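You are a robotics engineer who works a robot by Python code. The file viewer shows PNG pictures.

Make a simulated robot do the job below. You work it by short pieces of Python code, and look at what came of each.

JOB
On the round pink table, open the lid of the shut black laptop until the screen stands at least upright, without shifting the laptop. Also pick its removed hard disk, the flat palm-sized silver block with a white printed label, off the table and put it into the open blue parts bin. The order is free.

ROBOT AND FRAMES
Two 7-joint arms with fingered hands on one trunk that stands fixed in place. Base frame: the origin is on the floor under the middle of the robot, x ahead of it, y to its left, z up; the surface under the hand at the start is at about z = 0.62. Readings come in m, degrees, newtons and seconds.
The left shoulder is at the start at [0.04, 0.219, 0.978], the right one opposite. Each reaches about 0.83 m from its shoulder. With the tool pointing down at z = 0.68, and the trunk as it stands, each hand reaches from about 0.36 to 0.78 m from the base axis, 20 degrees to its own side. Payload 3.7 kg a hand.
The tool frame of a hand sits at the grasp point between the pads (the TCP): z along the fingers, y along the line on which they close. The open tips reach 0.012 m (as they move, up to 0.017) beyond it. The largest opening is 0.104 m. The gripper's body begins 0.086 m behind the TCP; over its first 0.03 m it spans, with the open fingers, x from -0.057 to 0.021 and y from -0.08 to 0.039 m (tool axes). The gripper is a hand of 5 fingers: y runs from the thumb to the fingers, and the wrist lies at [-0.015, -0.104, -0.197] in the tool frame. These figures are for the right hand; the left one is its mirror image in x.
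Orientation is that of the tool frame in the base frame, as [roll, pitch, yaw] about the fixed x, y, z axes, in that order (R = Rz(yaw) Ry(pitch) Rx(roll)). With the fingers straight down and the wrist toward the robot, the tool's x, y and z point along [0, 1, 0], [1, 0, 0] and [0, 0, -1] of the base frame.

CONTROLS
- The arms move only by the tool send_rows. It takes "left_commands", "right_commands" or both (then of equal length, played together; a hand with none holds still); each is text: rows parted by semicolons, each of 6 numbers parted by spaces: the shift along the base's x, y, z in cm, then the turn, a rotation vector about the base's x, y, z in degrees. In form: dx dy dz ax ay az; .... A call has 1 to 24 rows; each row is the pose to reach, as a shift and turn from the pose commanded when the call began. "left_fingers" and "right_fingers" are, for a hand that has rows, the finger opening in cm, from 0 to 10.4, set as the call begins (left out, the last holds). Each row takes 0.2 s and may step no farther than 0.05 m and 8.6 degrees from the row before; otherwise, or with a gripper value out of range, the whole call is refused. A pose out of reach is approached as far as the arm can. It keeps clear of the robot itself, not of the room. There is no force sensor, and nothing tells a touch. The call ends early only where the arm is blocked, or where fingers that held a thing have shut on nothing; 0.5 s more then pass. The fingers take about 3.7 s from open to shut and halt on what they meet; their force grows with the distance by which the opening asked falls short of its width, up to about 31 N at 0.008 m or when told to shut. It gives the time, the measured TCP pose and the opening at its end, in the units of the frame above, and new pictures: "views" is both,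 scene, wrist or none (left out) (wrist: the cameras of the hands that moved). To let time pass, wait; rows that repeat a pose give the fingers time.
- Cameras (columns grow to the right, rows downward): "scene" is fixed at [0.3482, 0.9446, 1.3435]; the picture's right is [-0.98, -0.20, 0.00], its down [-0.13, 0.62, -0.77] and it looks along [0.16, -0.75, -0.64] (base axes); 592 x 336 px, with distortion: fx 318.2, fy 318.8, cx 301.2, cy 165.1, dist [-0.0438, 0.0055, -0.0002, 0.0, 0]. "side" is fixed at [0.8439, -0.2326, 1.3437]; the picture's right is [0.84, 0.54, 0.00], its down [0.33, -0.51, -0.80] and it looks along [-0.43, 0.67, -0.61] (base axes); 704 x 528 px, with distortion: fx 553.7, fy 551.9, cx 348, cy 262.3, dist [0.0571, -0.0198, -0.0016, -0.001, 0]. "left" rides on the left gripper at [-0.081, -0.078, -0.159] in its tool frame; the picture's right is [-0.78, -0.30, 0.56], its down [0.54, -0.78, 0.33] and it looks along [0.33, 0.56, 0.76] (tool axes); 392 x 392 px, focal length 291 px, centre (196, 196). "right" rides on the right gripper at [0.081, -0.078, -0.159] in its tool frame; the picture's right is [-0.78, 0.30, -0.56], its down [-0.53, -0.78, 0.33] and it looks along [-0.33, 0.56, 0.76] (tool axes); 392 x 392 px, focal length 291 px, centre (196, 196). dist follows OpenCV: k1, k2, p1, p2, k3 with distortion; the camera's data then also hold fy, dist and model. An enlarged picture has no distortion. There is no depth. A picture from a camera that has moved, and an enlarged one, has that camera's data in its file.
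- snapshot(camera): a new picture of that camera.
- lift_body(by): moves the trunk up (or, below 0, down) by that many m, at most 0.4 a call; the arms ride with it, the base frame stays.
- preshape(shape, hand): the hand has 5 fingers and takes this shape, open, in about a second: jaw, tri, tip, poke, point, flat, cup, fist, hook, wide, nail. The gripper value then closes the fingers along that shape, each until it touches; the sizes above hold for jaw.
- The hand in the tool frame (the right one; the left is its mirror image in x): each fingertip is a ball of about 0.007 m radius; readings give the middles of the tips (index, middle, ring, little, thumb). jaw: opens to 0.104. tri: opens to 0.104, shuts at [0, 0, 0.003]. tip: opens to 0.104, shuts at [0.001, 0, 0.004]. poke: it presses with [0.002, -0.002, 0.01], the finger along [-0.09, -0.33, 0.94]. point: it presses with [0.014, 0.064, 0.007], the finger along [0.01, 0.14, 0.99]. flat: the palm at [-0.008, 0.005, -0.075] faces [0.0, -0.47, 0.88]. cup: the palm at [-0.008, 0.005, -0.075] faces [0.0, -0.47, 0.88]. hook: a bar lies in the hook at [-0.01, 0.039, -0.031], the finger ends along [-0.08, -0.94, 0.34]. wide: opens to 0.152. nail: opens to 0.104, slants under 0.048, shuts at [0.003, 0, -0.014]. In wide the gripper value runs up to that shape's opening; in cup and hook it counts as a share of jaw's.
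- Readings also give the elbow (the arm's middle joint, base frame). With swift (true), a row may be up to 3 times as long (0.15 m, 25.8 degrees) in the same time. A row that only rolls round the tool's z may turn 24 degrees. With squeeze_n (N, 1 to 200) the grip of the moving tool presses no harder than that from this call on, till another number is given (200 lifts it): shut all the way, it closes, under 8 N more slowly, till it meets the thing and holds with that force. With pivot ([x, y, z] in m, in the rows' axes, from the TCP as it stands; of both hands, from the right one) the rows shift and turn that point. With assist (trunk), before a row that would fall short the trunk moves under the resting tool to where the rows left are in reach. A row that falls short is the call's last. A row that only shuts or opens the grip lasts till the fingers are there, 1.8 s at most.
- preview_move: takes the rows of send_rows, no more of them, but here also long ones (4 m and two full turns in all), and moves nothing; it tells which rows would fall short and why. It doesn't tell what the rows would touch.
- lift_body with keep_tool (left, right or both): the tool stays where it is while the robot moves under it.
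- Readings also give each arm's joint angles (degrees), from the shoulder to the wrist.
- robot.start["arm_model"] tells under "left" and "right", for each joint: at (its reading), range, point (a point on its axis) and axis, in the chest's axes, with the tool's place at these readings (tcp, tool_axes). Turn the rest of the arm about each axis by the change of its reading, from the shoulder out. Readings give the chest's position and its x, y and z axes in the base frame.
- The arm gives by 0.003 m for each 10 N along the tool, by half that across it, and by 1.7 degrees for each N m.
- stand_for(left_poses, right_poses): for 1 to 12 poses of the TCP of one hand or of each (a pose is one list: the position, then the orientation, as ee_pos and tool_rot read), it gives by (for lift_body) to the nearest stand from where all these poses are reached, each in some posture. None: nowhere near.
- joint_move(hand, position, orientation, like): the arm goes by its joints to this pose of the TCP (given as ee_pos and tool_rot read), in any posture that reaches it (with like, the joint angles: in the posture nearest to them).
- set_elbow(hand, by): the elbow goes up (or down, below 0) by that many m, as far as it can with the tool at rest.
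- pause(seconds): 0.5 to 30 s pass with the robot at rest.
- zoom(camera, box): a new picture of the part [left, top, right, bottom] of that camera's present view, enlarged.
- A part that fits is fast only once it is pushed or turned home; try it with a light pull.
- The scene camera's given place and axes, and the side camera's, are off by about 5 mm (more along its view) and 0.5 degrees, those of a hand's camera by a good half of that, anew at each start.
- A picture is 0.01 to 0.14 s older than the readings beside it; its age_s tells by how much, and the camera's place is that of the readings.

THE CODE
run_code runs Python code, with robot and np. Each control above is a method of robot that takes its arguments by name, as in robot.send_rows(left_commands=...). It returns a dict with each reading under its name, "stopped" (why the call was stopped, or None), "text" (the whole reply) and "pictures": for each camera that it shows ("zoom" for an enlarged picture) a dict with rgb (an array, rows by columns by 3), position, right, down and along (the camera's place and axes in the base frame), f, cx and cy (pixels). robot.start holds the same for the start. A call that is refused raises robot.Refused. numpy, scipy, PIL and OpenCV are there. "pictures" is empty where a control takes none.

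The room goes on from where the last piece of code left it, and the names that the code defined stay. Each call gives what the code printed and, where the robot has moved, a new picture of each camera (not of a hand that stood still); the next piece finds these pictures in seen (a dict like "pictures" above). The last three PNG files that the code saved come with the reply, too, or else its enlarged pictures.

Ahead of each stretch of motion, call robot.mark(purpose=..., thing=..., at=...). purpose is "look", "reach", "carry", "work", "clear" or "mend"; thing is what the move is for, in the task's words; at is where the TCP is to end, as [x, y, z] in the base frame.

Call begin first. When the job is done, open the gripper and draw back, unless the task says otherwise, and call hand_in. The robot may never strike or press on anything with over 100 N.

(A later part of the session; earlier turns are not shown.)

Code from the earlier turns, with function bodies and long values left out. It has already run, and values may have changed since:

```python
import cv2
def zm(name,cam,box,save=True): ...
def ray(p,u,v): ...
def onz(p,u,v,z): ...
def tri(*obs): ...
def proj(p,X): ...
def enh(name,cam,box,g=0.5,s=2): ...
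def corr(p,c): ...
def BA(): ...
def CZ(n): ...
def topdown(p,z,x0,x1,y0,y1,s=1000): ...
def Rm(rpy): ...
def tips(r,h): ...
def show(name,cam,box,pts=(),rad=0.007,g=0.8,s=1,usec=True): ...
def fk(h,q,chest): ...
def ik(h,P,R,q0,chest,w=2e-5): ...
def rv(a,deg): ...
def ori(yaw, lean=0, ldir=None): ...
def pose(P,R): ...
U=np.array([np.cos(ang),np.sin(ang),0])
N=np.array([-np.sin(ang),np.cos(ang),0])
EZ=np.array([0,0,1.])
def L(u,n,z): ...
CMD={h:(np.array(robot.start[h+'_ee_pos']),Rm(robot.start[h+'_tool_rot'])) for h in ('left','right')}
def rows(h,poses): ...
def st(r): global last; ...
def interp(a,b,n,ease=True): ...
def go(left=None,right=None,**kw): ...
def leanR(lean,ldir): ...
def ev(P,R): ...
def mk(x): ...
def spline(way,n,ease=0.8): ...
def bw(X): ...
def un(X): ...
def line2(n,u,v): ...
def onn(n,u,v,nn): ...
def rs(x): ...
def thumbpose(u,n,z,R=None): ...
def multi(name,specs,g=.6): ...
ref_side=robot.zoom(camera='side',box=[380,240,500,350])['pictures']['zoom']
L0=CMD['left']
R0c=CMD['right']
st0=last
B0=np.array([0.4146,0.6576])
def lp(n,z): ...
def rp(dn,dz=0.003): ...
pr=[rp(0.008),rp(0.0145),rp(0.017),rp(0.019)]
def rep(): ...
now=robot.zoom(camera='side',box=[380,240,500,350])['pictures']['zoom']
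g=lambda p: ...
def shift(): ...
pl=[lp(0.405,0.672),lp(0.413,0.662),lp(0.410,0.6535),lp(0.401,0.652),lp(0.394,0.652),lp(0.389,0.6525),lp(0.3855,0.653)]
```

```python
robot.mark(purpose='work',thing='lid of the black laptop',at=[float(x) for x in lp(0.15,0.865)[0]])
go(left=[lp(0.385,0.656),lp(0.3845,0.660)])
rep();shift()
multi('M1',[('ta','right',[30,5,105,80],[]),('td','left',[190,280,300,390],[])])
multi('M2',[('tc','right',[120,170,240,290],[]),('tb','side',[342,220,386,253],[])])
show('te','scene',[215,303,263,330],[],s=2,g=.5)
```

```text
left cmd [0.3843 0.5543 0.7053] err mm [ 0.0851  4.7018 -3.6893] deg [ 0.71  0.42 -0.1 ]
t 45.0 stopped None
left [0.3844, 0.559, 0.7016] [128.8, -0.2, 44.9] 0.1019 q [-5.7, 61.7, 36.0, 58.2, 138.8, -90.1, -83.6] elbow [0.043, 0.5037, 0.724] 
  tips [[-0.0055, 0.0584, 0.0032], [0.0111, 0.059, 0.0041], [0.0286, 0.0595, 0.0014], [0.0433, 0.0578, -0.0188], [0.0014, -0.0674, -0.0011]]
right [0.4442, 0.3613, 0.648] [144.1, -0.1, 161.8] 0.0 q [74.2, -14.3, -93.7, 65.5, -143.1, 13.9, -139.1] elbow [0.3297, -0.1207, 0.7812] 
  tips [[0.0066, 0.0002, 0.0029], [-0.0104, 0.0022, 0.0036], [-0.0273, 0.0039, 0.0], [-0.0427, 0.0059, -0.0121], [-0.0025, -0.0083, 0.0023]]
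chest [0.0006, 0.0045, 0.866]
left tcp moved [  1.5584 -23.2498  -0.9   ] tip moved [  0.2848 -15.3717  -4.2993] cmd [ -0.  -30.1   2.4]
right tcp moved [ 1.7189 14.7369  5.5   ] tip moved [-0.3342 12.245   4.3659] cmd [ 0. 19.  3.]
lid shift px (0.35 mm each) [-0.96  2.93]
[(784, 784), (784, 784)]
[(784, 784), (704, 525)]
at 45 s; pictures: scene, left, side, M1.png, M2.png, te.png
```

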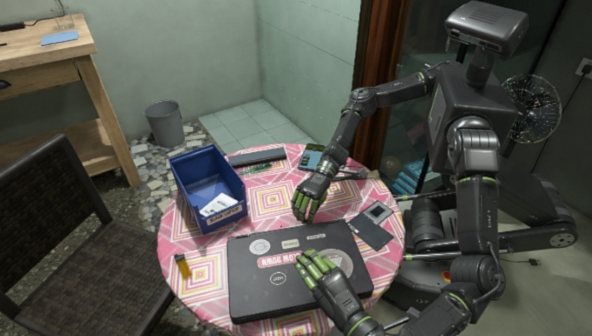

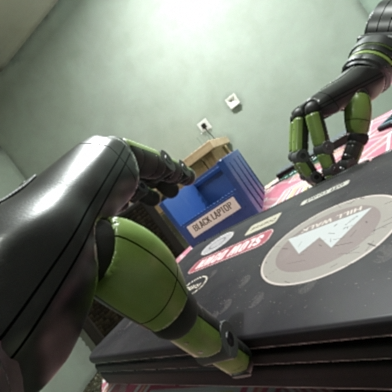

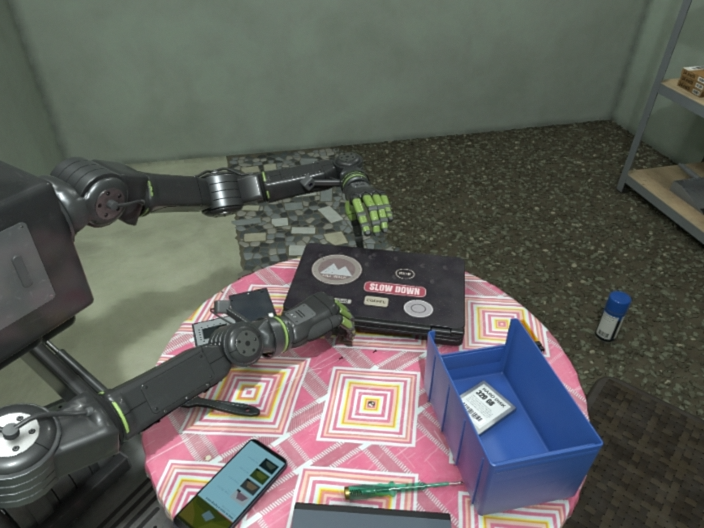

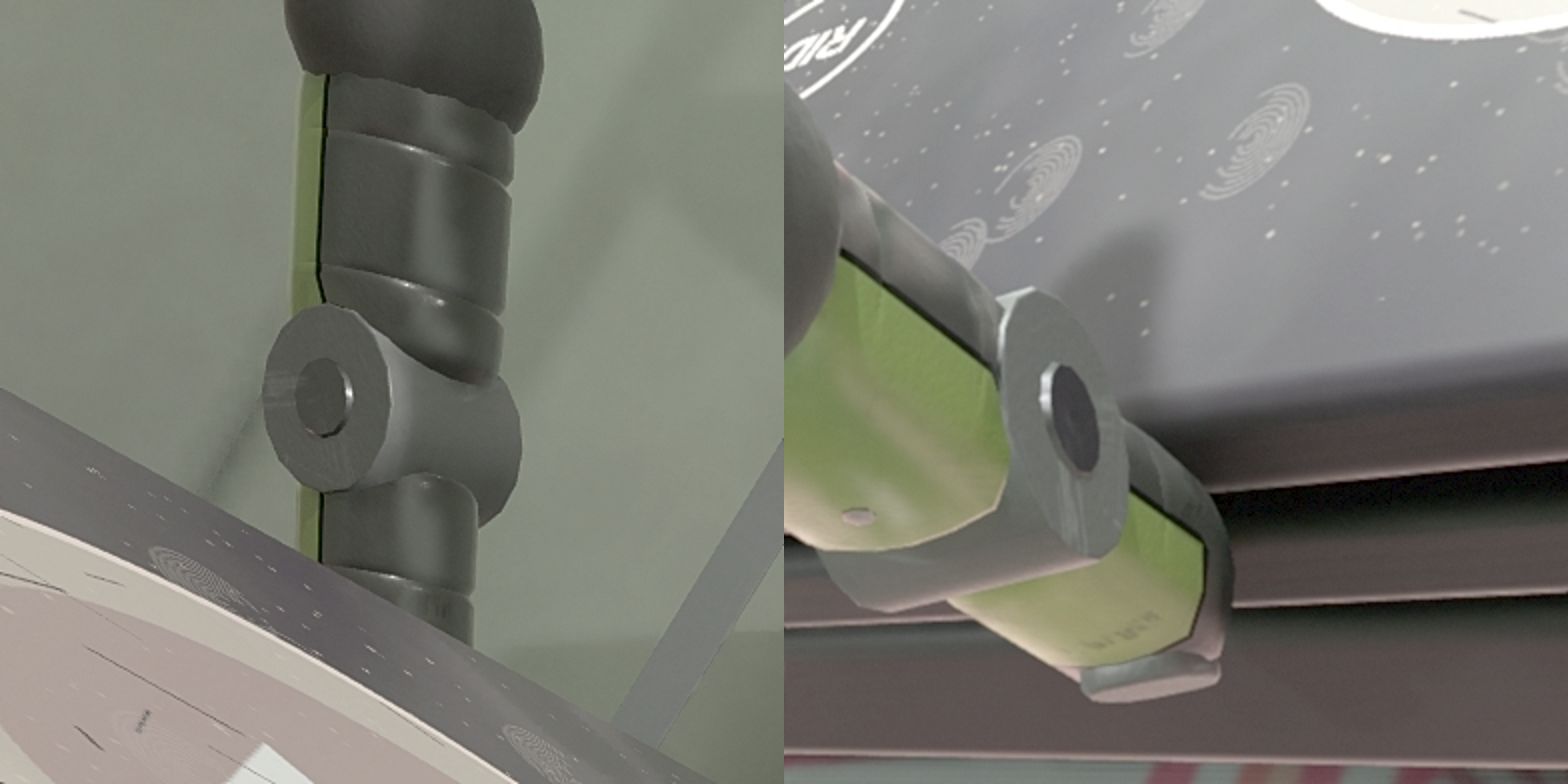

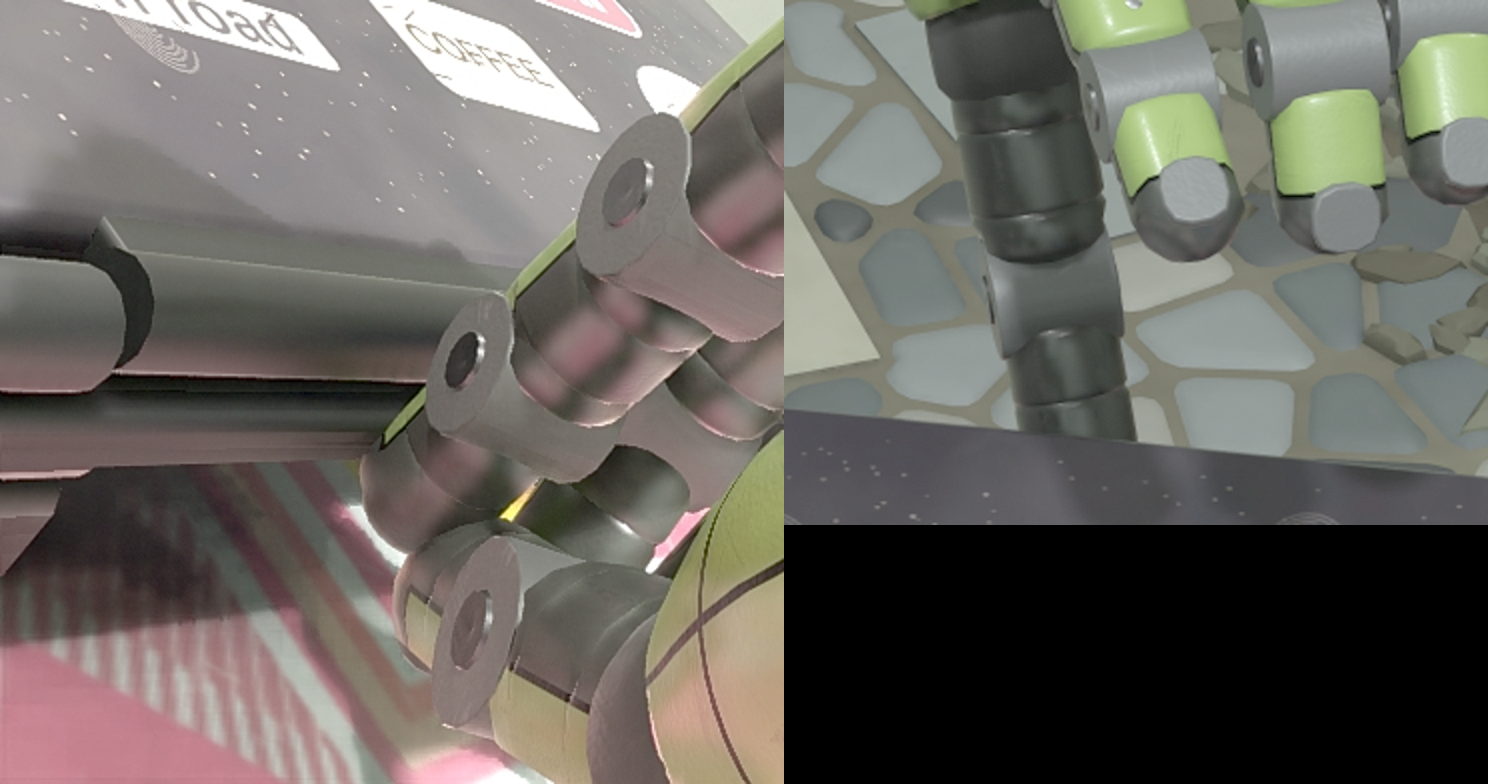

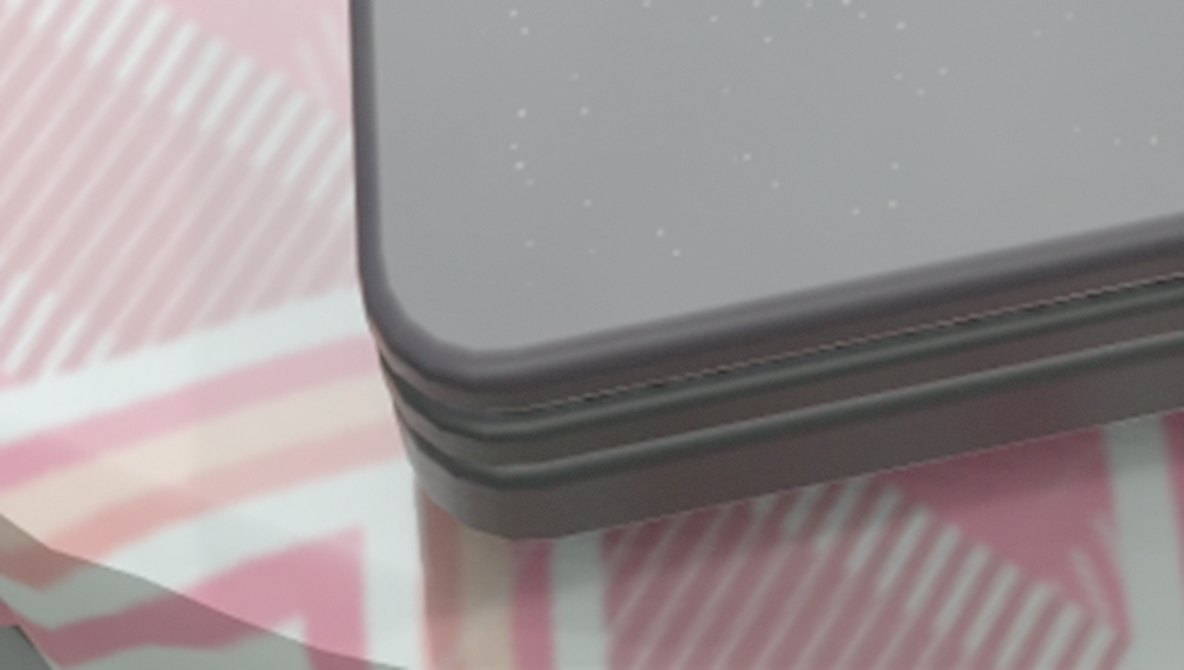

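```python
go(left=[lp(0.3845,0.6625),lp(0.384,0.665)])
rep();shift()
multi('M1',[('ta','right',[30,5,105,80],[]),('td','left',[190,280,300,390],[])])
multi('M2',[('tc','right',[120,170,240,290],[]),('tb','side',[342,220,386,253],[])])
show('te','scene',[215,303,263,330],[],s=2,g=.5)
```

```text
left cmd [0.3845 0.5538 0.7103] err mm [-1.5143  3.6604 -2.1893] deg [ 0.78  0.21 -0.2 ]
t 45.8 stopped None
left [0.383, 0.5575, 0.7081] [128.7, -0.4, 44.8] 0.0966 q [-6.0, 61.9, 36.7, 59.1, 138.8, -89.8, -82.8] elbow [0.0437, 0.5049, 0.7275] 
  tips [[-0.0055, 0.0584, 0.0032], [0.0111, 0.059, 0.0041], [0.0286, 0.0595, 0.0014], [0.0433, 0.0578, -0.0188], [0.0014, -0.0674, -0.0011]]
right [0.4445, 0.3611, 0.6483] [144.1, -0.1, 161.8] 0.0005 q [74.2, -14.2, -93.7, 65.5, -143.1, 14.0, -139.1] elbow [0.3297, -0.1207, 0.7812] 
  tips [[0.0066, 0.0002, 0.0029], [-0.0104, 0.0022, 0.0036], [-0.0273, 0.0039, 0.0], [-0.0427, 0.0059, -0.0121], [-0.0018, -0.0082, 0.0008]]
chest [0.0005, 0.0044, 0.866]
left tcp moved [ -0.3236 -24.0671   5.6   ] tip moved [ -1.3243 -16.1826   2.1314] cmd [ -0.  -30.6   7.4]
right tcp moved [ 1.9142 14.4338  5.8   ] tip moved [-0.1388 11.942   4.6659] cmd [ 0. 19.  3.]
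lid shift px (0.35 mm each) [-1.76 -4.08]
[(784, 784), (784, 784)]
[(784, 784), (704, 525)]
at 47 s; pictures: scene, left, side, M1.png, M2.png, te.png
```

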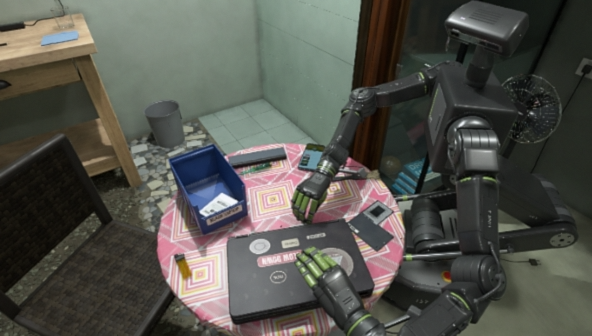

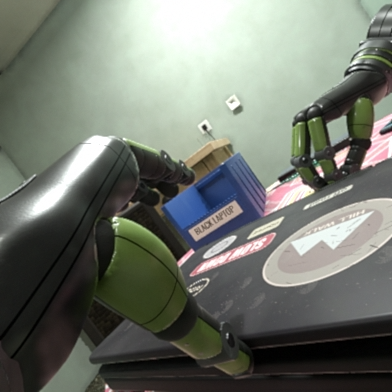

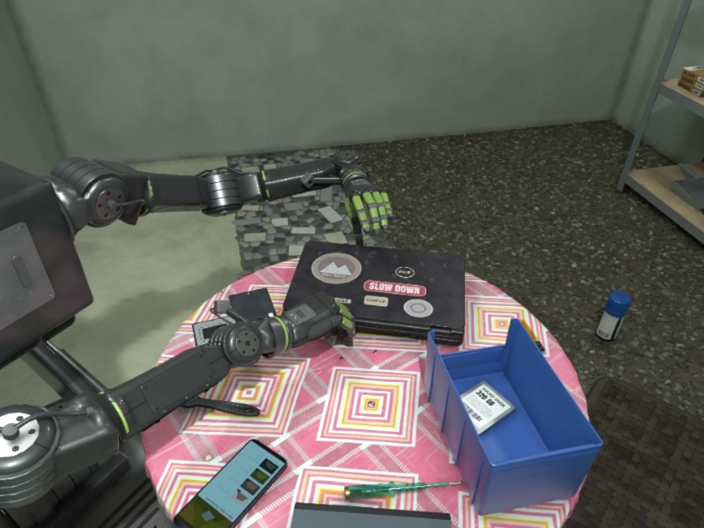

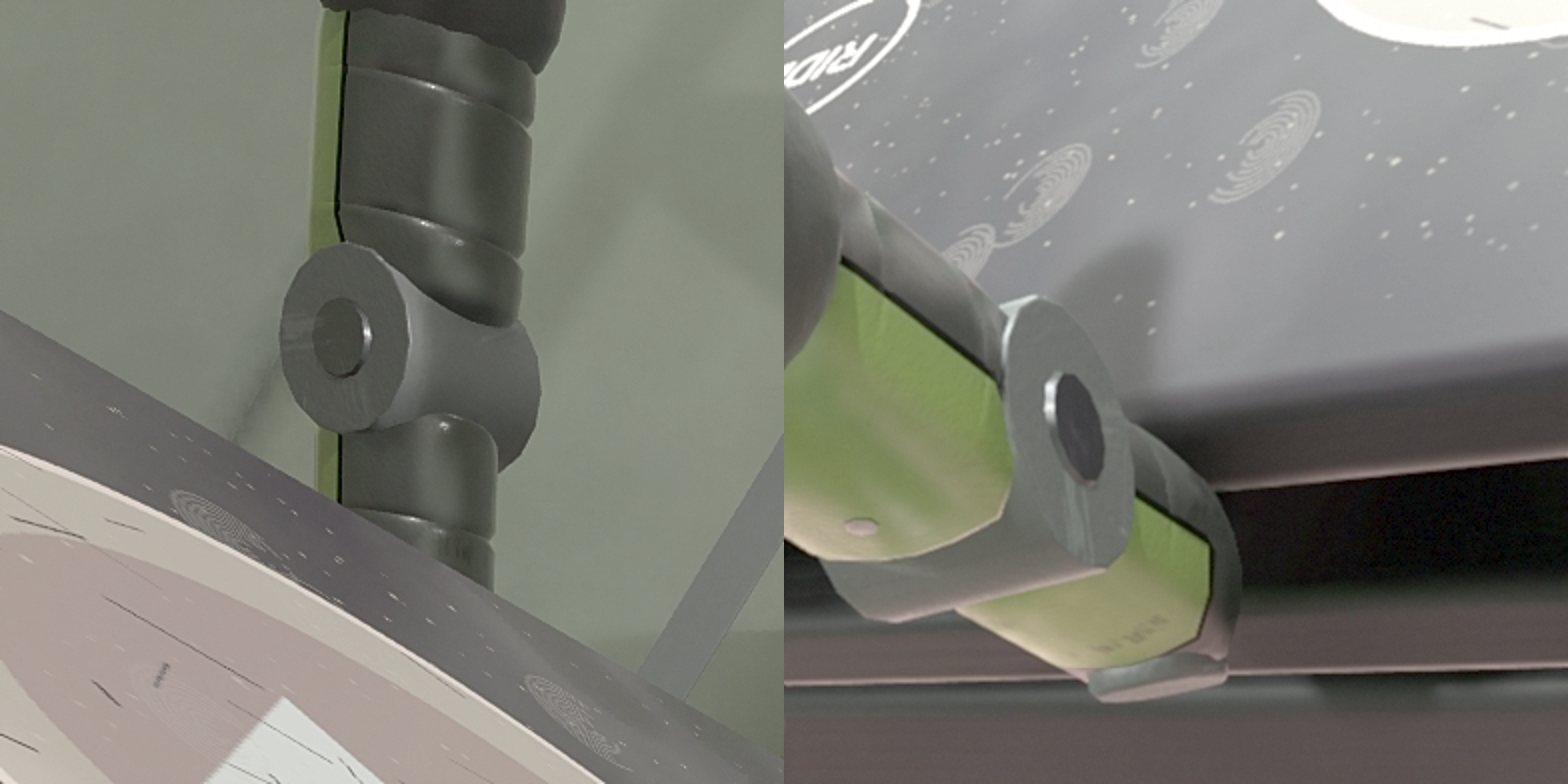

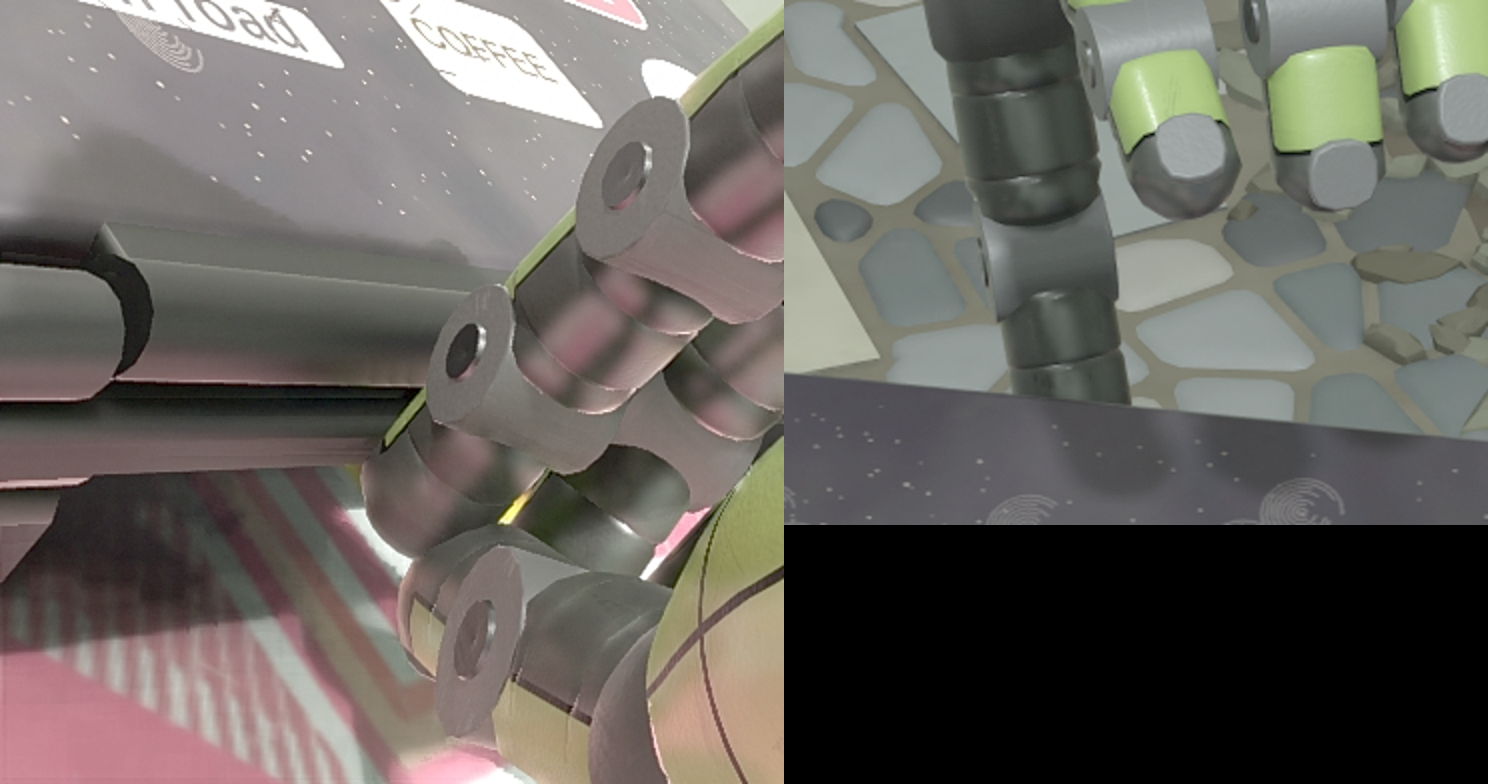

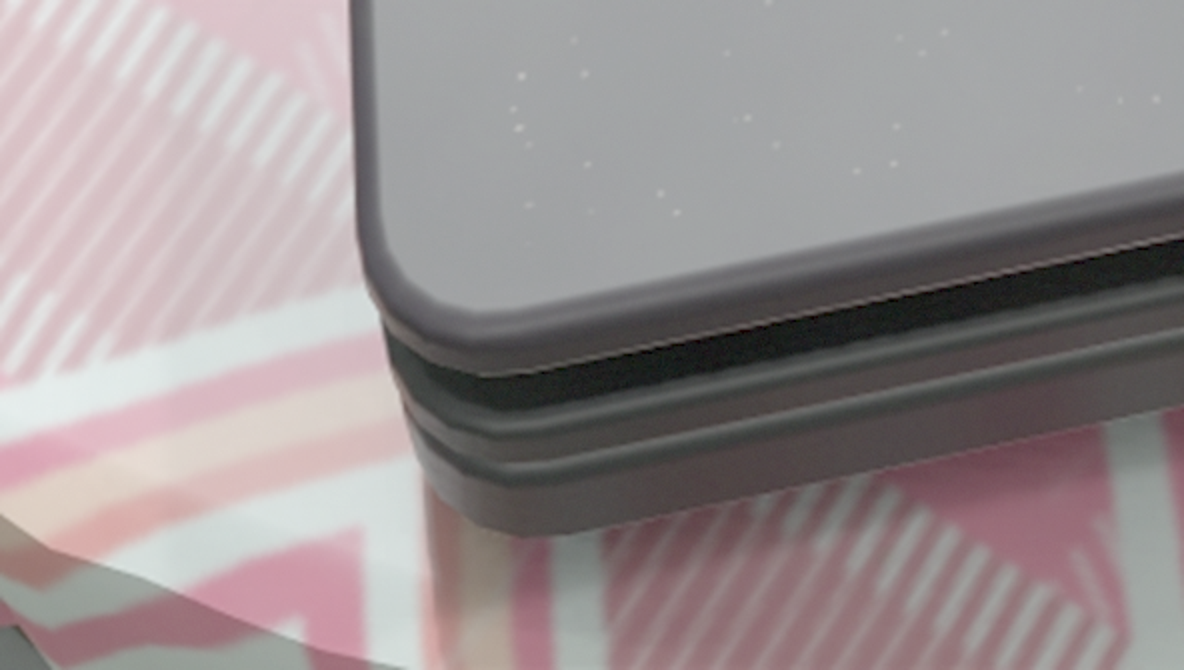

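```python
H=np.array([0.1722,0.6555])
def arc(th,r,t=0.004):
    a=np.radians(th);return lp(H[0]+r*np.cos(a)-t*np.sin(a),H[1]+r*np.sin(a)+t*np.cos(a))
rad=lambda th:np.interp(th,[1,15,30,45],[0.212,0.2135,0.215,0.2155])
ths=[3,5.5,9,13,17.5,22,26.5,31,35.5,39.5,43,45]
go(left=[arc(t,rad(t)) for t in ths])
rep()
multi('M1',[('td','left',[170,260,302,392],[]),('tb','side',[320,130,460,235],[])])
show('te','scene',[200,170,400,336],[],s=2,g=.6)
```

```text
left cmd [0.4093 0.4968 0.856 ] err mm [-3.7352  4.8445  2.5007] deg [0.99 0.42 0.  ]
t 50.1 stopped None
left [0.4056, 0.5016, 0.8585] [129.0, -0.4, 45.0] 0.0923 q [-8.5, 70.3, 45.4, 78.6, 140.1, -76.7, -60.3] elbow [0.0411, 0.5215, 0.7722] 
  tips [[-0.0055, 0.0584, 0.0032], [0.0111, 0.059, 0.0041], [0.0286, 0.0595, 0.0014], [0.0433, 0.0578, -0.0188], [0.0004, -0.06, -0.0007]]
right [0.4444, 0.3605, 0.6475] [144.1, 0.1, 161.7] 0.0004 q [74.2, -14.3, -93.8, 65.3, -143.0, 13.9, -139.1] elbow [0.3331, -0.1199, 0.7846] 
  tips [[0.0066, 0.0002, 0.0029], [-0.0104, 0.0022, 0.0036], [-0.0273, 0.0039, 0.0], [-0.0427, 0.0059, -0.0121], [-0.0018, -0.0082, 0.0008]]
chest [-0.0002, 0.0039, 0.8665]
left tcp moved [ -1.8881 -84.3425 156.    ] tip moved [ -2.277  -81.258  158.2493] cmd [  0.     -92.8469 153.1099]
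right tcp moved [ 1.5833 13.9235  5.    ] tip moved [-0.4539 11.4329  3.8429] cmd [ 0. 19.  3.]
[(784, 784), (704, 525)]
at 52 s; pictures: scene, left, side, M1.png, te.png
```

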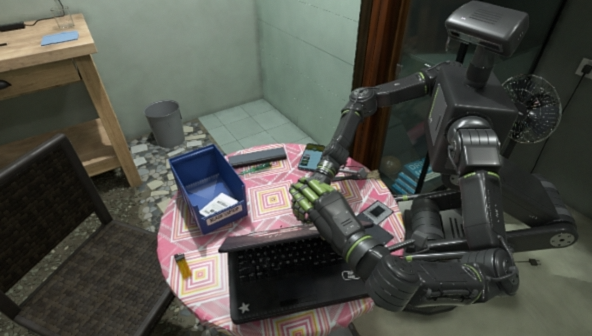

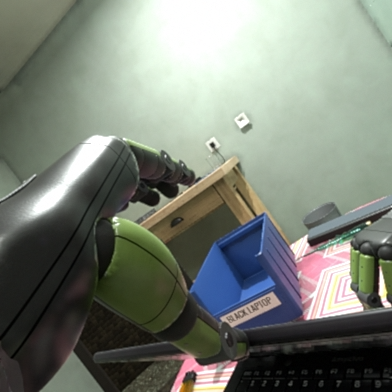

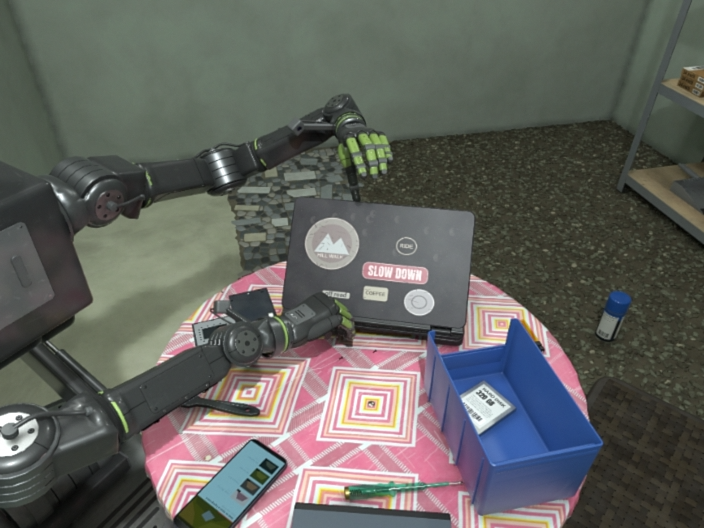

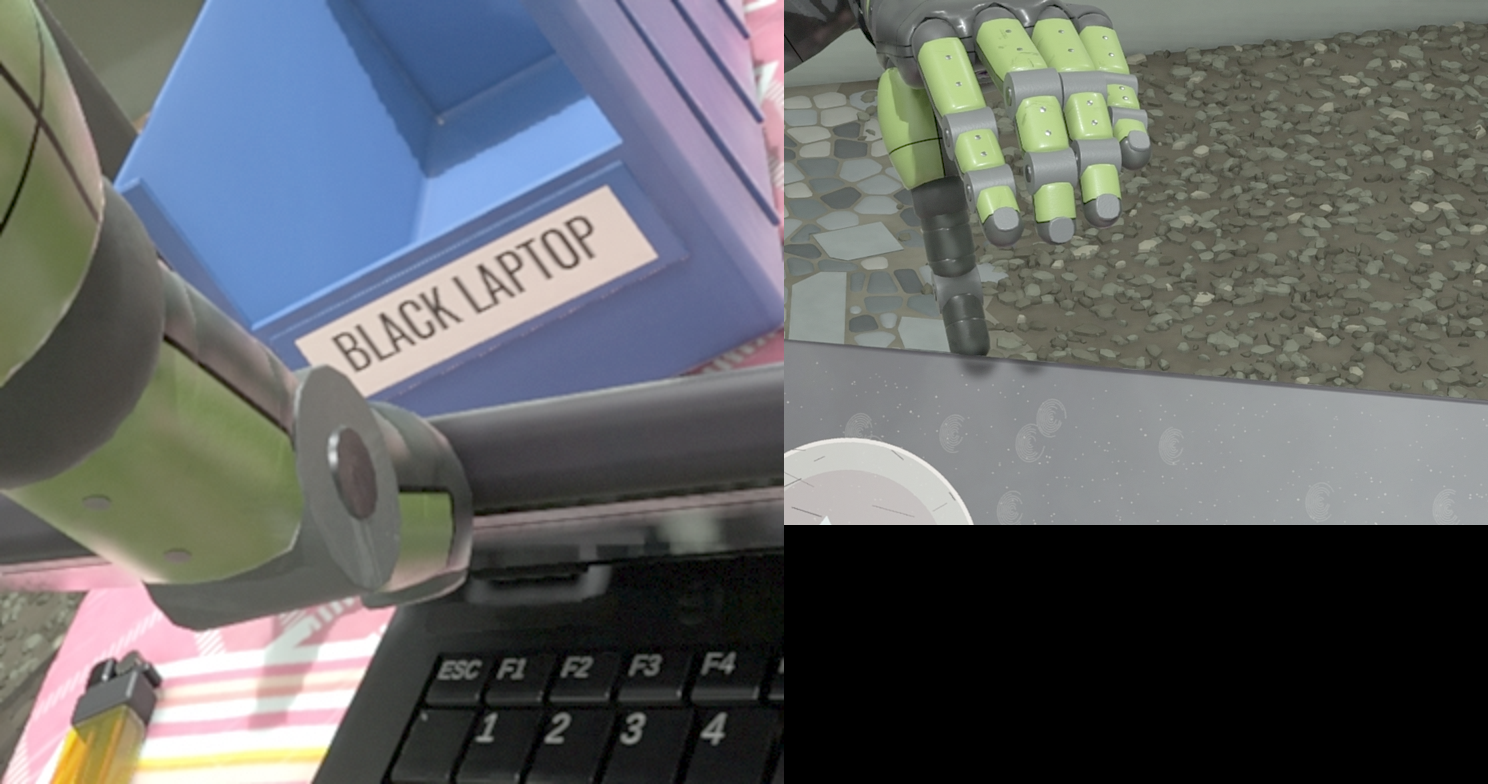

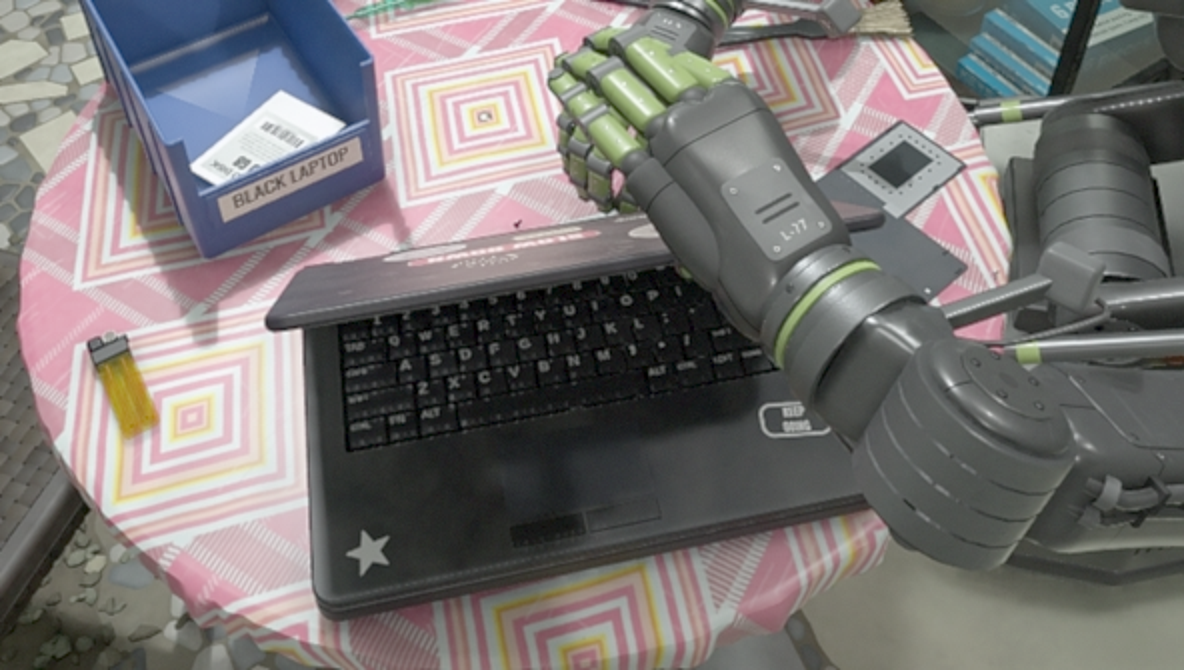

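```python
pl=[arc(t,r) for t,r in [(47.5,.2157),(51.5,.216),(56,.2165),(60,.217),(63,.2175)]]
pl+=[arc(63.5,.227,.001),arc(63.5,.232,-.007),arc(63.5,.227,-.017),arc(63.5,.212,-.017),arc(65,.209,-.014),arc(67,.209,-.011)]
go(left=pl)
rep()
multi('M1',[('td','left',[170,260,302,392],[]),('tb','side',[280,150,520,350],[])])
show('te','scene',[200,150,400,336],[],s=2,g=.6)
```

```text
left cmd [0.4324 0.4438 0.8889] err mm [-0.2688  1.7182 -0.7768] deg [0.07 0.07 0.1 ]
t 56.2 stopped None
left [0.4321, 0.4455, 0.8881] [128.1, 0.0, 45.1] 0.1023 q [-6.3, 72.7, 40.2, 88.7, 140.7, -65.0, -54.3] elbow [0.0445, 0.5262, 0.7823] 
  tips [[-0.0055, 0.0584, 0.0032], [0.0111, 0.059, 0.0041], [0.0286, 0.0595, 0.0014], [0.0433, 0.0578, -0.0188], [0.0015, -0.0646, 0.0001]]
right [0.443, 0.3611, 0.6469] [144.1, 0.0, 161.8] 0.0008 q [74.2, -14.3, -93.7, 65.4, -143.1, 14.0, -139.1] elbow [0.3319, -0.1205, 0.7826] 
  tips [[0.0073, 0.0006, 0.0027], [-0.0104, 0.0022, 0.0036], [-0.0273, 0.0039, 0.0], [-0.0427, 0.0059, -0.0121], [-0.0018, -0.0082, 0.0008]]
chest [0.0004, 0.0029, 0.8653]
left tcp moved [   0.0442 -146.3564  185.6   ] tip moved [  -0.2288 -141.6343  183.1359] cmd [   0.     -150.6116  185.9875]
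right tcp moved [ 0.5387 15.032   4.4   ] tip moved [-1.8966 13.1575  3.6509] cmd [ 0. 19.  3.]
[(784, 784), (704, 525)]
at 56 s; pictures: scene, left, side, M1.png, te.png
```

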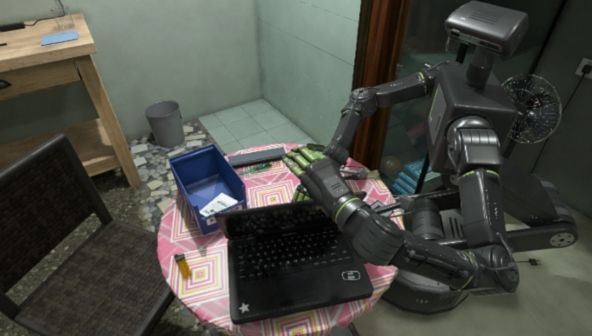

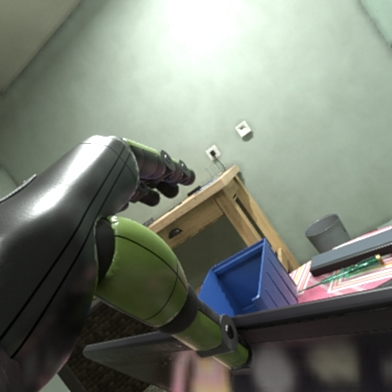

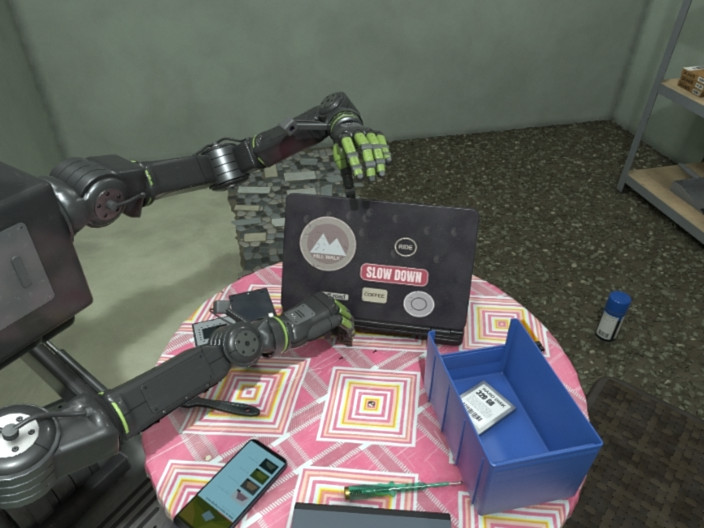

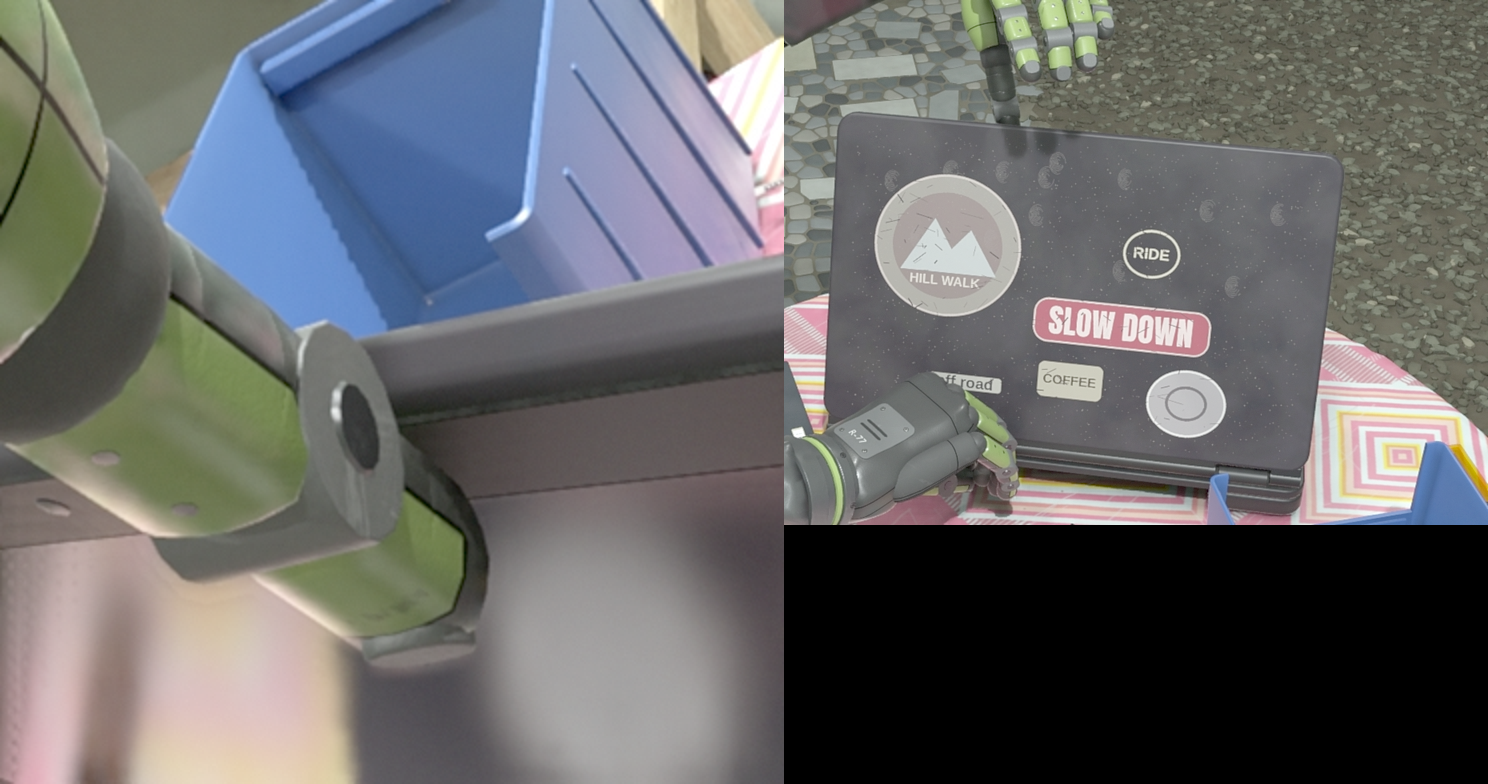

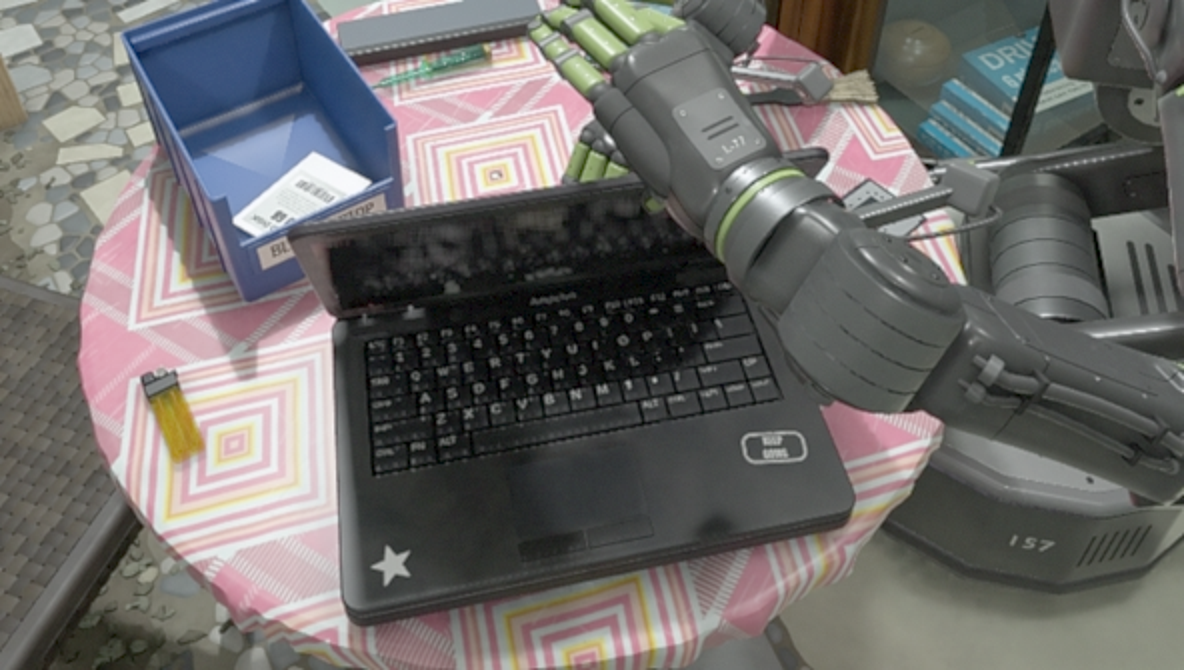

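```python
ths=[68.5,71.5,75.5,80,84.5,89,93.5,97.5,101,103.5,105]
pl=[arc(t,np.interp(t,[67,105],[.209,.210]),-.011) for t in ths]
a=CMD['right'];Rend=ori(48,24,72)
pr=spline([a,(a[0]-0.03*N+0.01*EZ,a[1]),(np.array([.452,.26,.74]),ori(62,31,72)),(np.array([.44,.16,.83]),Rend)],11,ease=0.6)
pv=robot.preview_move(left_commands=rows('left',pl),right_commands=rows('right',pr));print(pv['text'])
if pv['text'].startswith('every'):
    robot.mark(purpose='work',thing='lid of the black laptop',at=[float(x) for x in pl[-1][0]])
    go(left=pl,right=pr,right_fingers=10.4)
    multi('M1',[('td','left',[170,260,302,392],[]),('tb','side',[260,170,540,380],[])])
    show('te','scene',[200,130,400,336],[],s=2,g=.6)
```

```text
every row is in reach
left fingertips at the last pose, as now bent (base frame): [[0.509, 0.288, 0.95], [0.522, 0.3, 0.95], [0.533, 0.313, 0.953], [0.531, 0.336, 0.963], [0.459, 0.348, 0.856]]
right fingertips at the last pose, as now bent (base frame): [[0.435, 0.166, 0.829], [0.449, 0.155, 0.827], [0.462, 0.145, 0.828], [0.474, 0.131, 0.837], [0.435, 0.153, 0.826]]
left cmd [0.4864 0.3195 0.9065] err mm [-0.1054  0.4938 -1.1808] deg [ 0.07 -0.07  0.1 ]
right cmd [0.44 0.16 0.83] err mm [-0.7  0.7  2.9] deg [-0.18 -0.01 -0.04]
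t 58.9 stopped None
left [0.4863, 0.32, 0.9053] [128.0, -0.1, 45.1] 0.0997 q [-4.7, 91.3, 18.7, 103.6, 161.6, -33.4, -63.8] elbow [0.0605, 0.534, 0.8774] 
  tips [[-0.0055, 0.0584, 0.0032], [0.0111, 0.059, 0.0041], [0.0286, 0.0595, 0.0014], [0.0433, 0.0578, -0.0188], [0.0009, -0.0649, -0.0011]]
right [0.4393, 0.1607, 0.8329] [158.0, -9.4, 139.8] 0.0978 q [99.3, 15.5, -79.8, 105.4, -117.4, 53.1, -122.2] elbow [0.3448, -0.2843, 0.9211] 
  tips [[0.0062, 0.0588, 0.0029], [-0.0108, 0.0587, 0.0042], [-0.0285, 0.0606, 0.0007], [-0.0425, 0.0559, -0.0192], [-0.0003, -0.059, 0.0011]]
chest [0.0002, 0.0011, 0.8651]
[(784, 784), (704, 525)]
at 59 s; pictures: scene, right, left, side, M1.png, te.png
```

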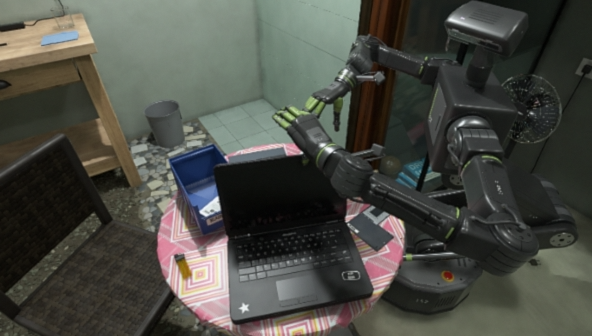

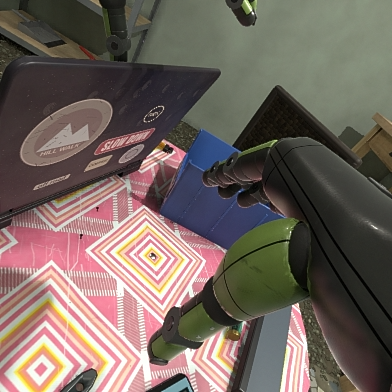

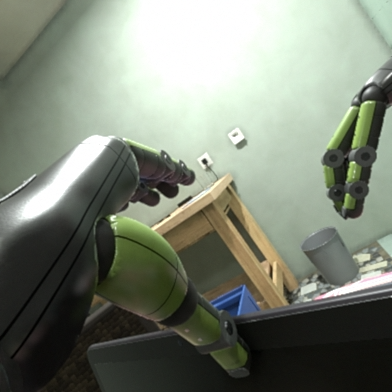

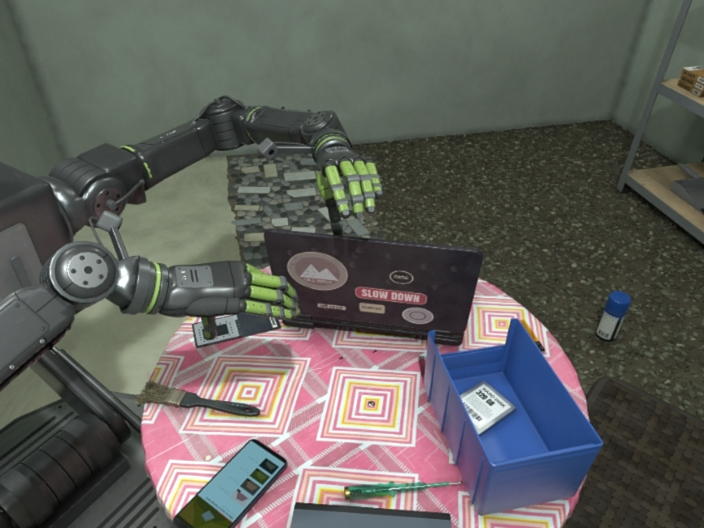

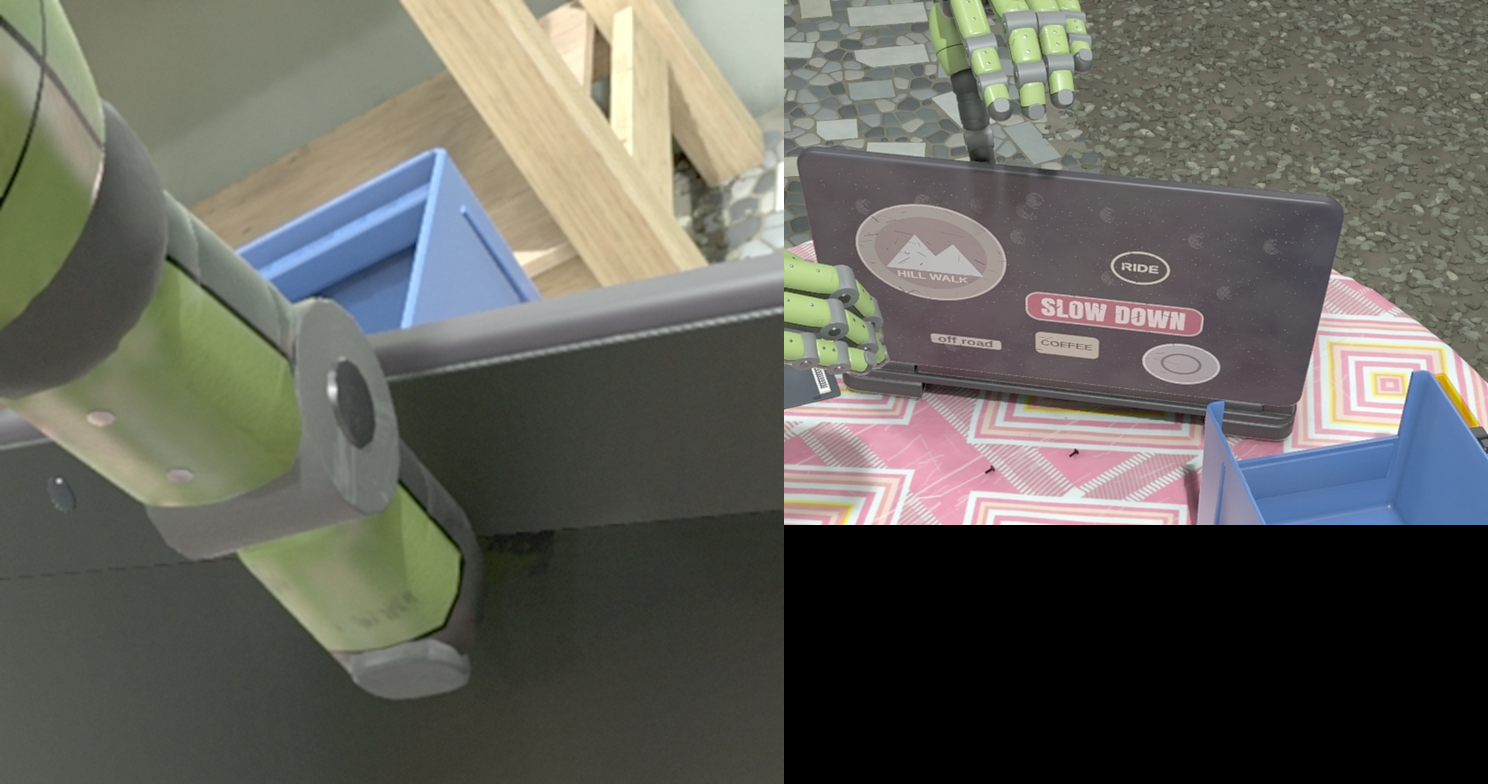

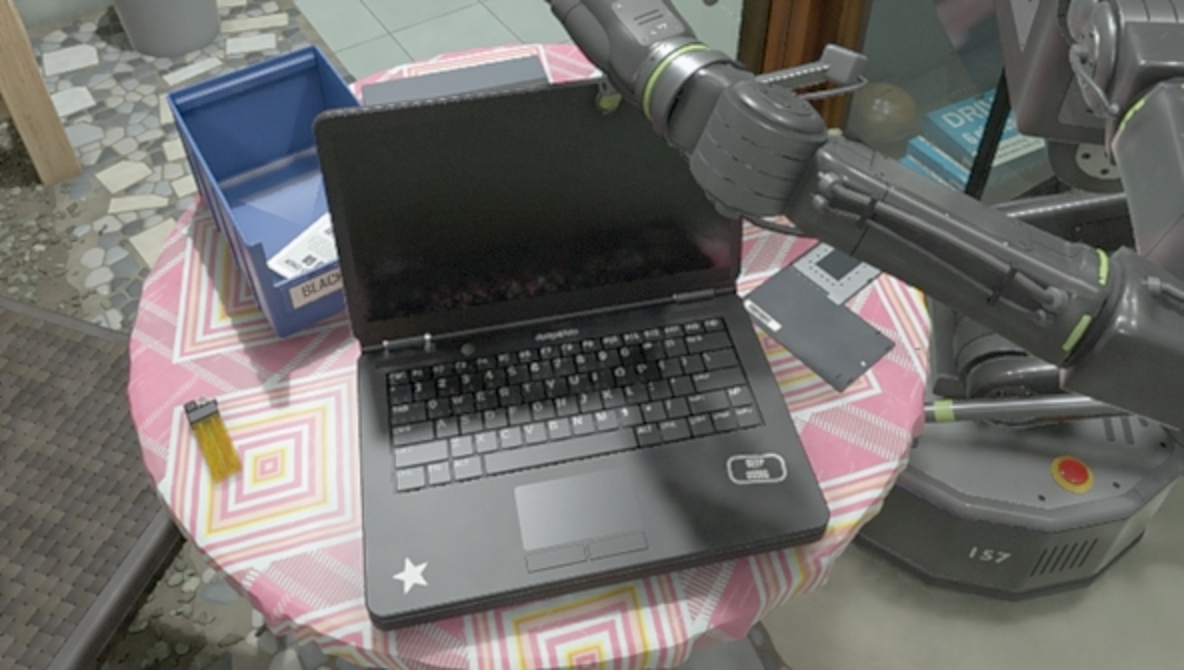

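```python
a=CMD['left'];Pend=a[0]+0.14*N+0.06*EZ-0.02*U
pl=spline([a,(a[0]+0.03*N+0.018*EZ,a[1]),(Pend,a[1])],7)
pv=robot.preview_move(left_commands=rows('left',pl));print(pv['text'])
if pv['text'].startswith('every'):
    robot.mark(purpose='clear',thing='lid of the black laptop',at=[float(x) for x in Pend])
    go(left=pl)
show('tb','side',[260,170,540,380],[],g=.6)
show('te','scene',[150,130,420,336],[],s=2,g=.7)
multi('M2',[('m2','scene',[215,303,263,330],[]),('n2','scene',[340,278,388,305],[])],g=.5)
```

```text
every row is in reach
left fingertips at the last pose, as now bent (base frame): [[0.435, 0.409, 1.01], [0.448, 0.42, 1.01], [0.459, 0.433, 1.013], [0.457, 0.456, 1.023], [0.384, 0.47, 0.915]]
left cmd [0.4122 0.4399 0.9665] err mm [-0.5393  0.4804 -0.4808] deg [-0.21 -0.07  0.1 ]
t 61.3 stopped None
left [0.4117, 0.4404, 0.966] [127.8, 0.1, 45.1] 0.0966 q [2.0, 78.0, 42.3, 87.6, 138.7, -68.3, -43.1] elbow [0.0573, 0.5323, 0.8124] 
  tips [[-0.0055, 0.0584, 0.0032], [0.0111, 0.059, 0.0041], [0.0286, 0.0595, 0.0014], [0.0433, 0.0578, -0.0188], [0.0004, -0.0604, 0.0022]]
right [0.4406, 0.1606, 0.8316] [157.9, -9.4, 139.8] 0.0978 q [99.1, 15.7, -79.9, 105.4, -117.6, 52.9, -122.2] elbow [0.3465, -0.2838, 0.9174] 
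  tips [[0.0062, 0.0588, 0.0029], [-0.0108, 0.0587, 0.0042], [-0.0285, 0.0606, 0.0007], [-0.0425, 0.0559, -0.0192], [-0.0003, -0.059, 0.0011]]
chest [0.0001, 0.0013, 0.8651]
[(1184, 670), (1184, 670)]
at 63 s; pictures: scene, left, side, tb.png, te.png
```

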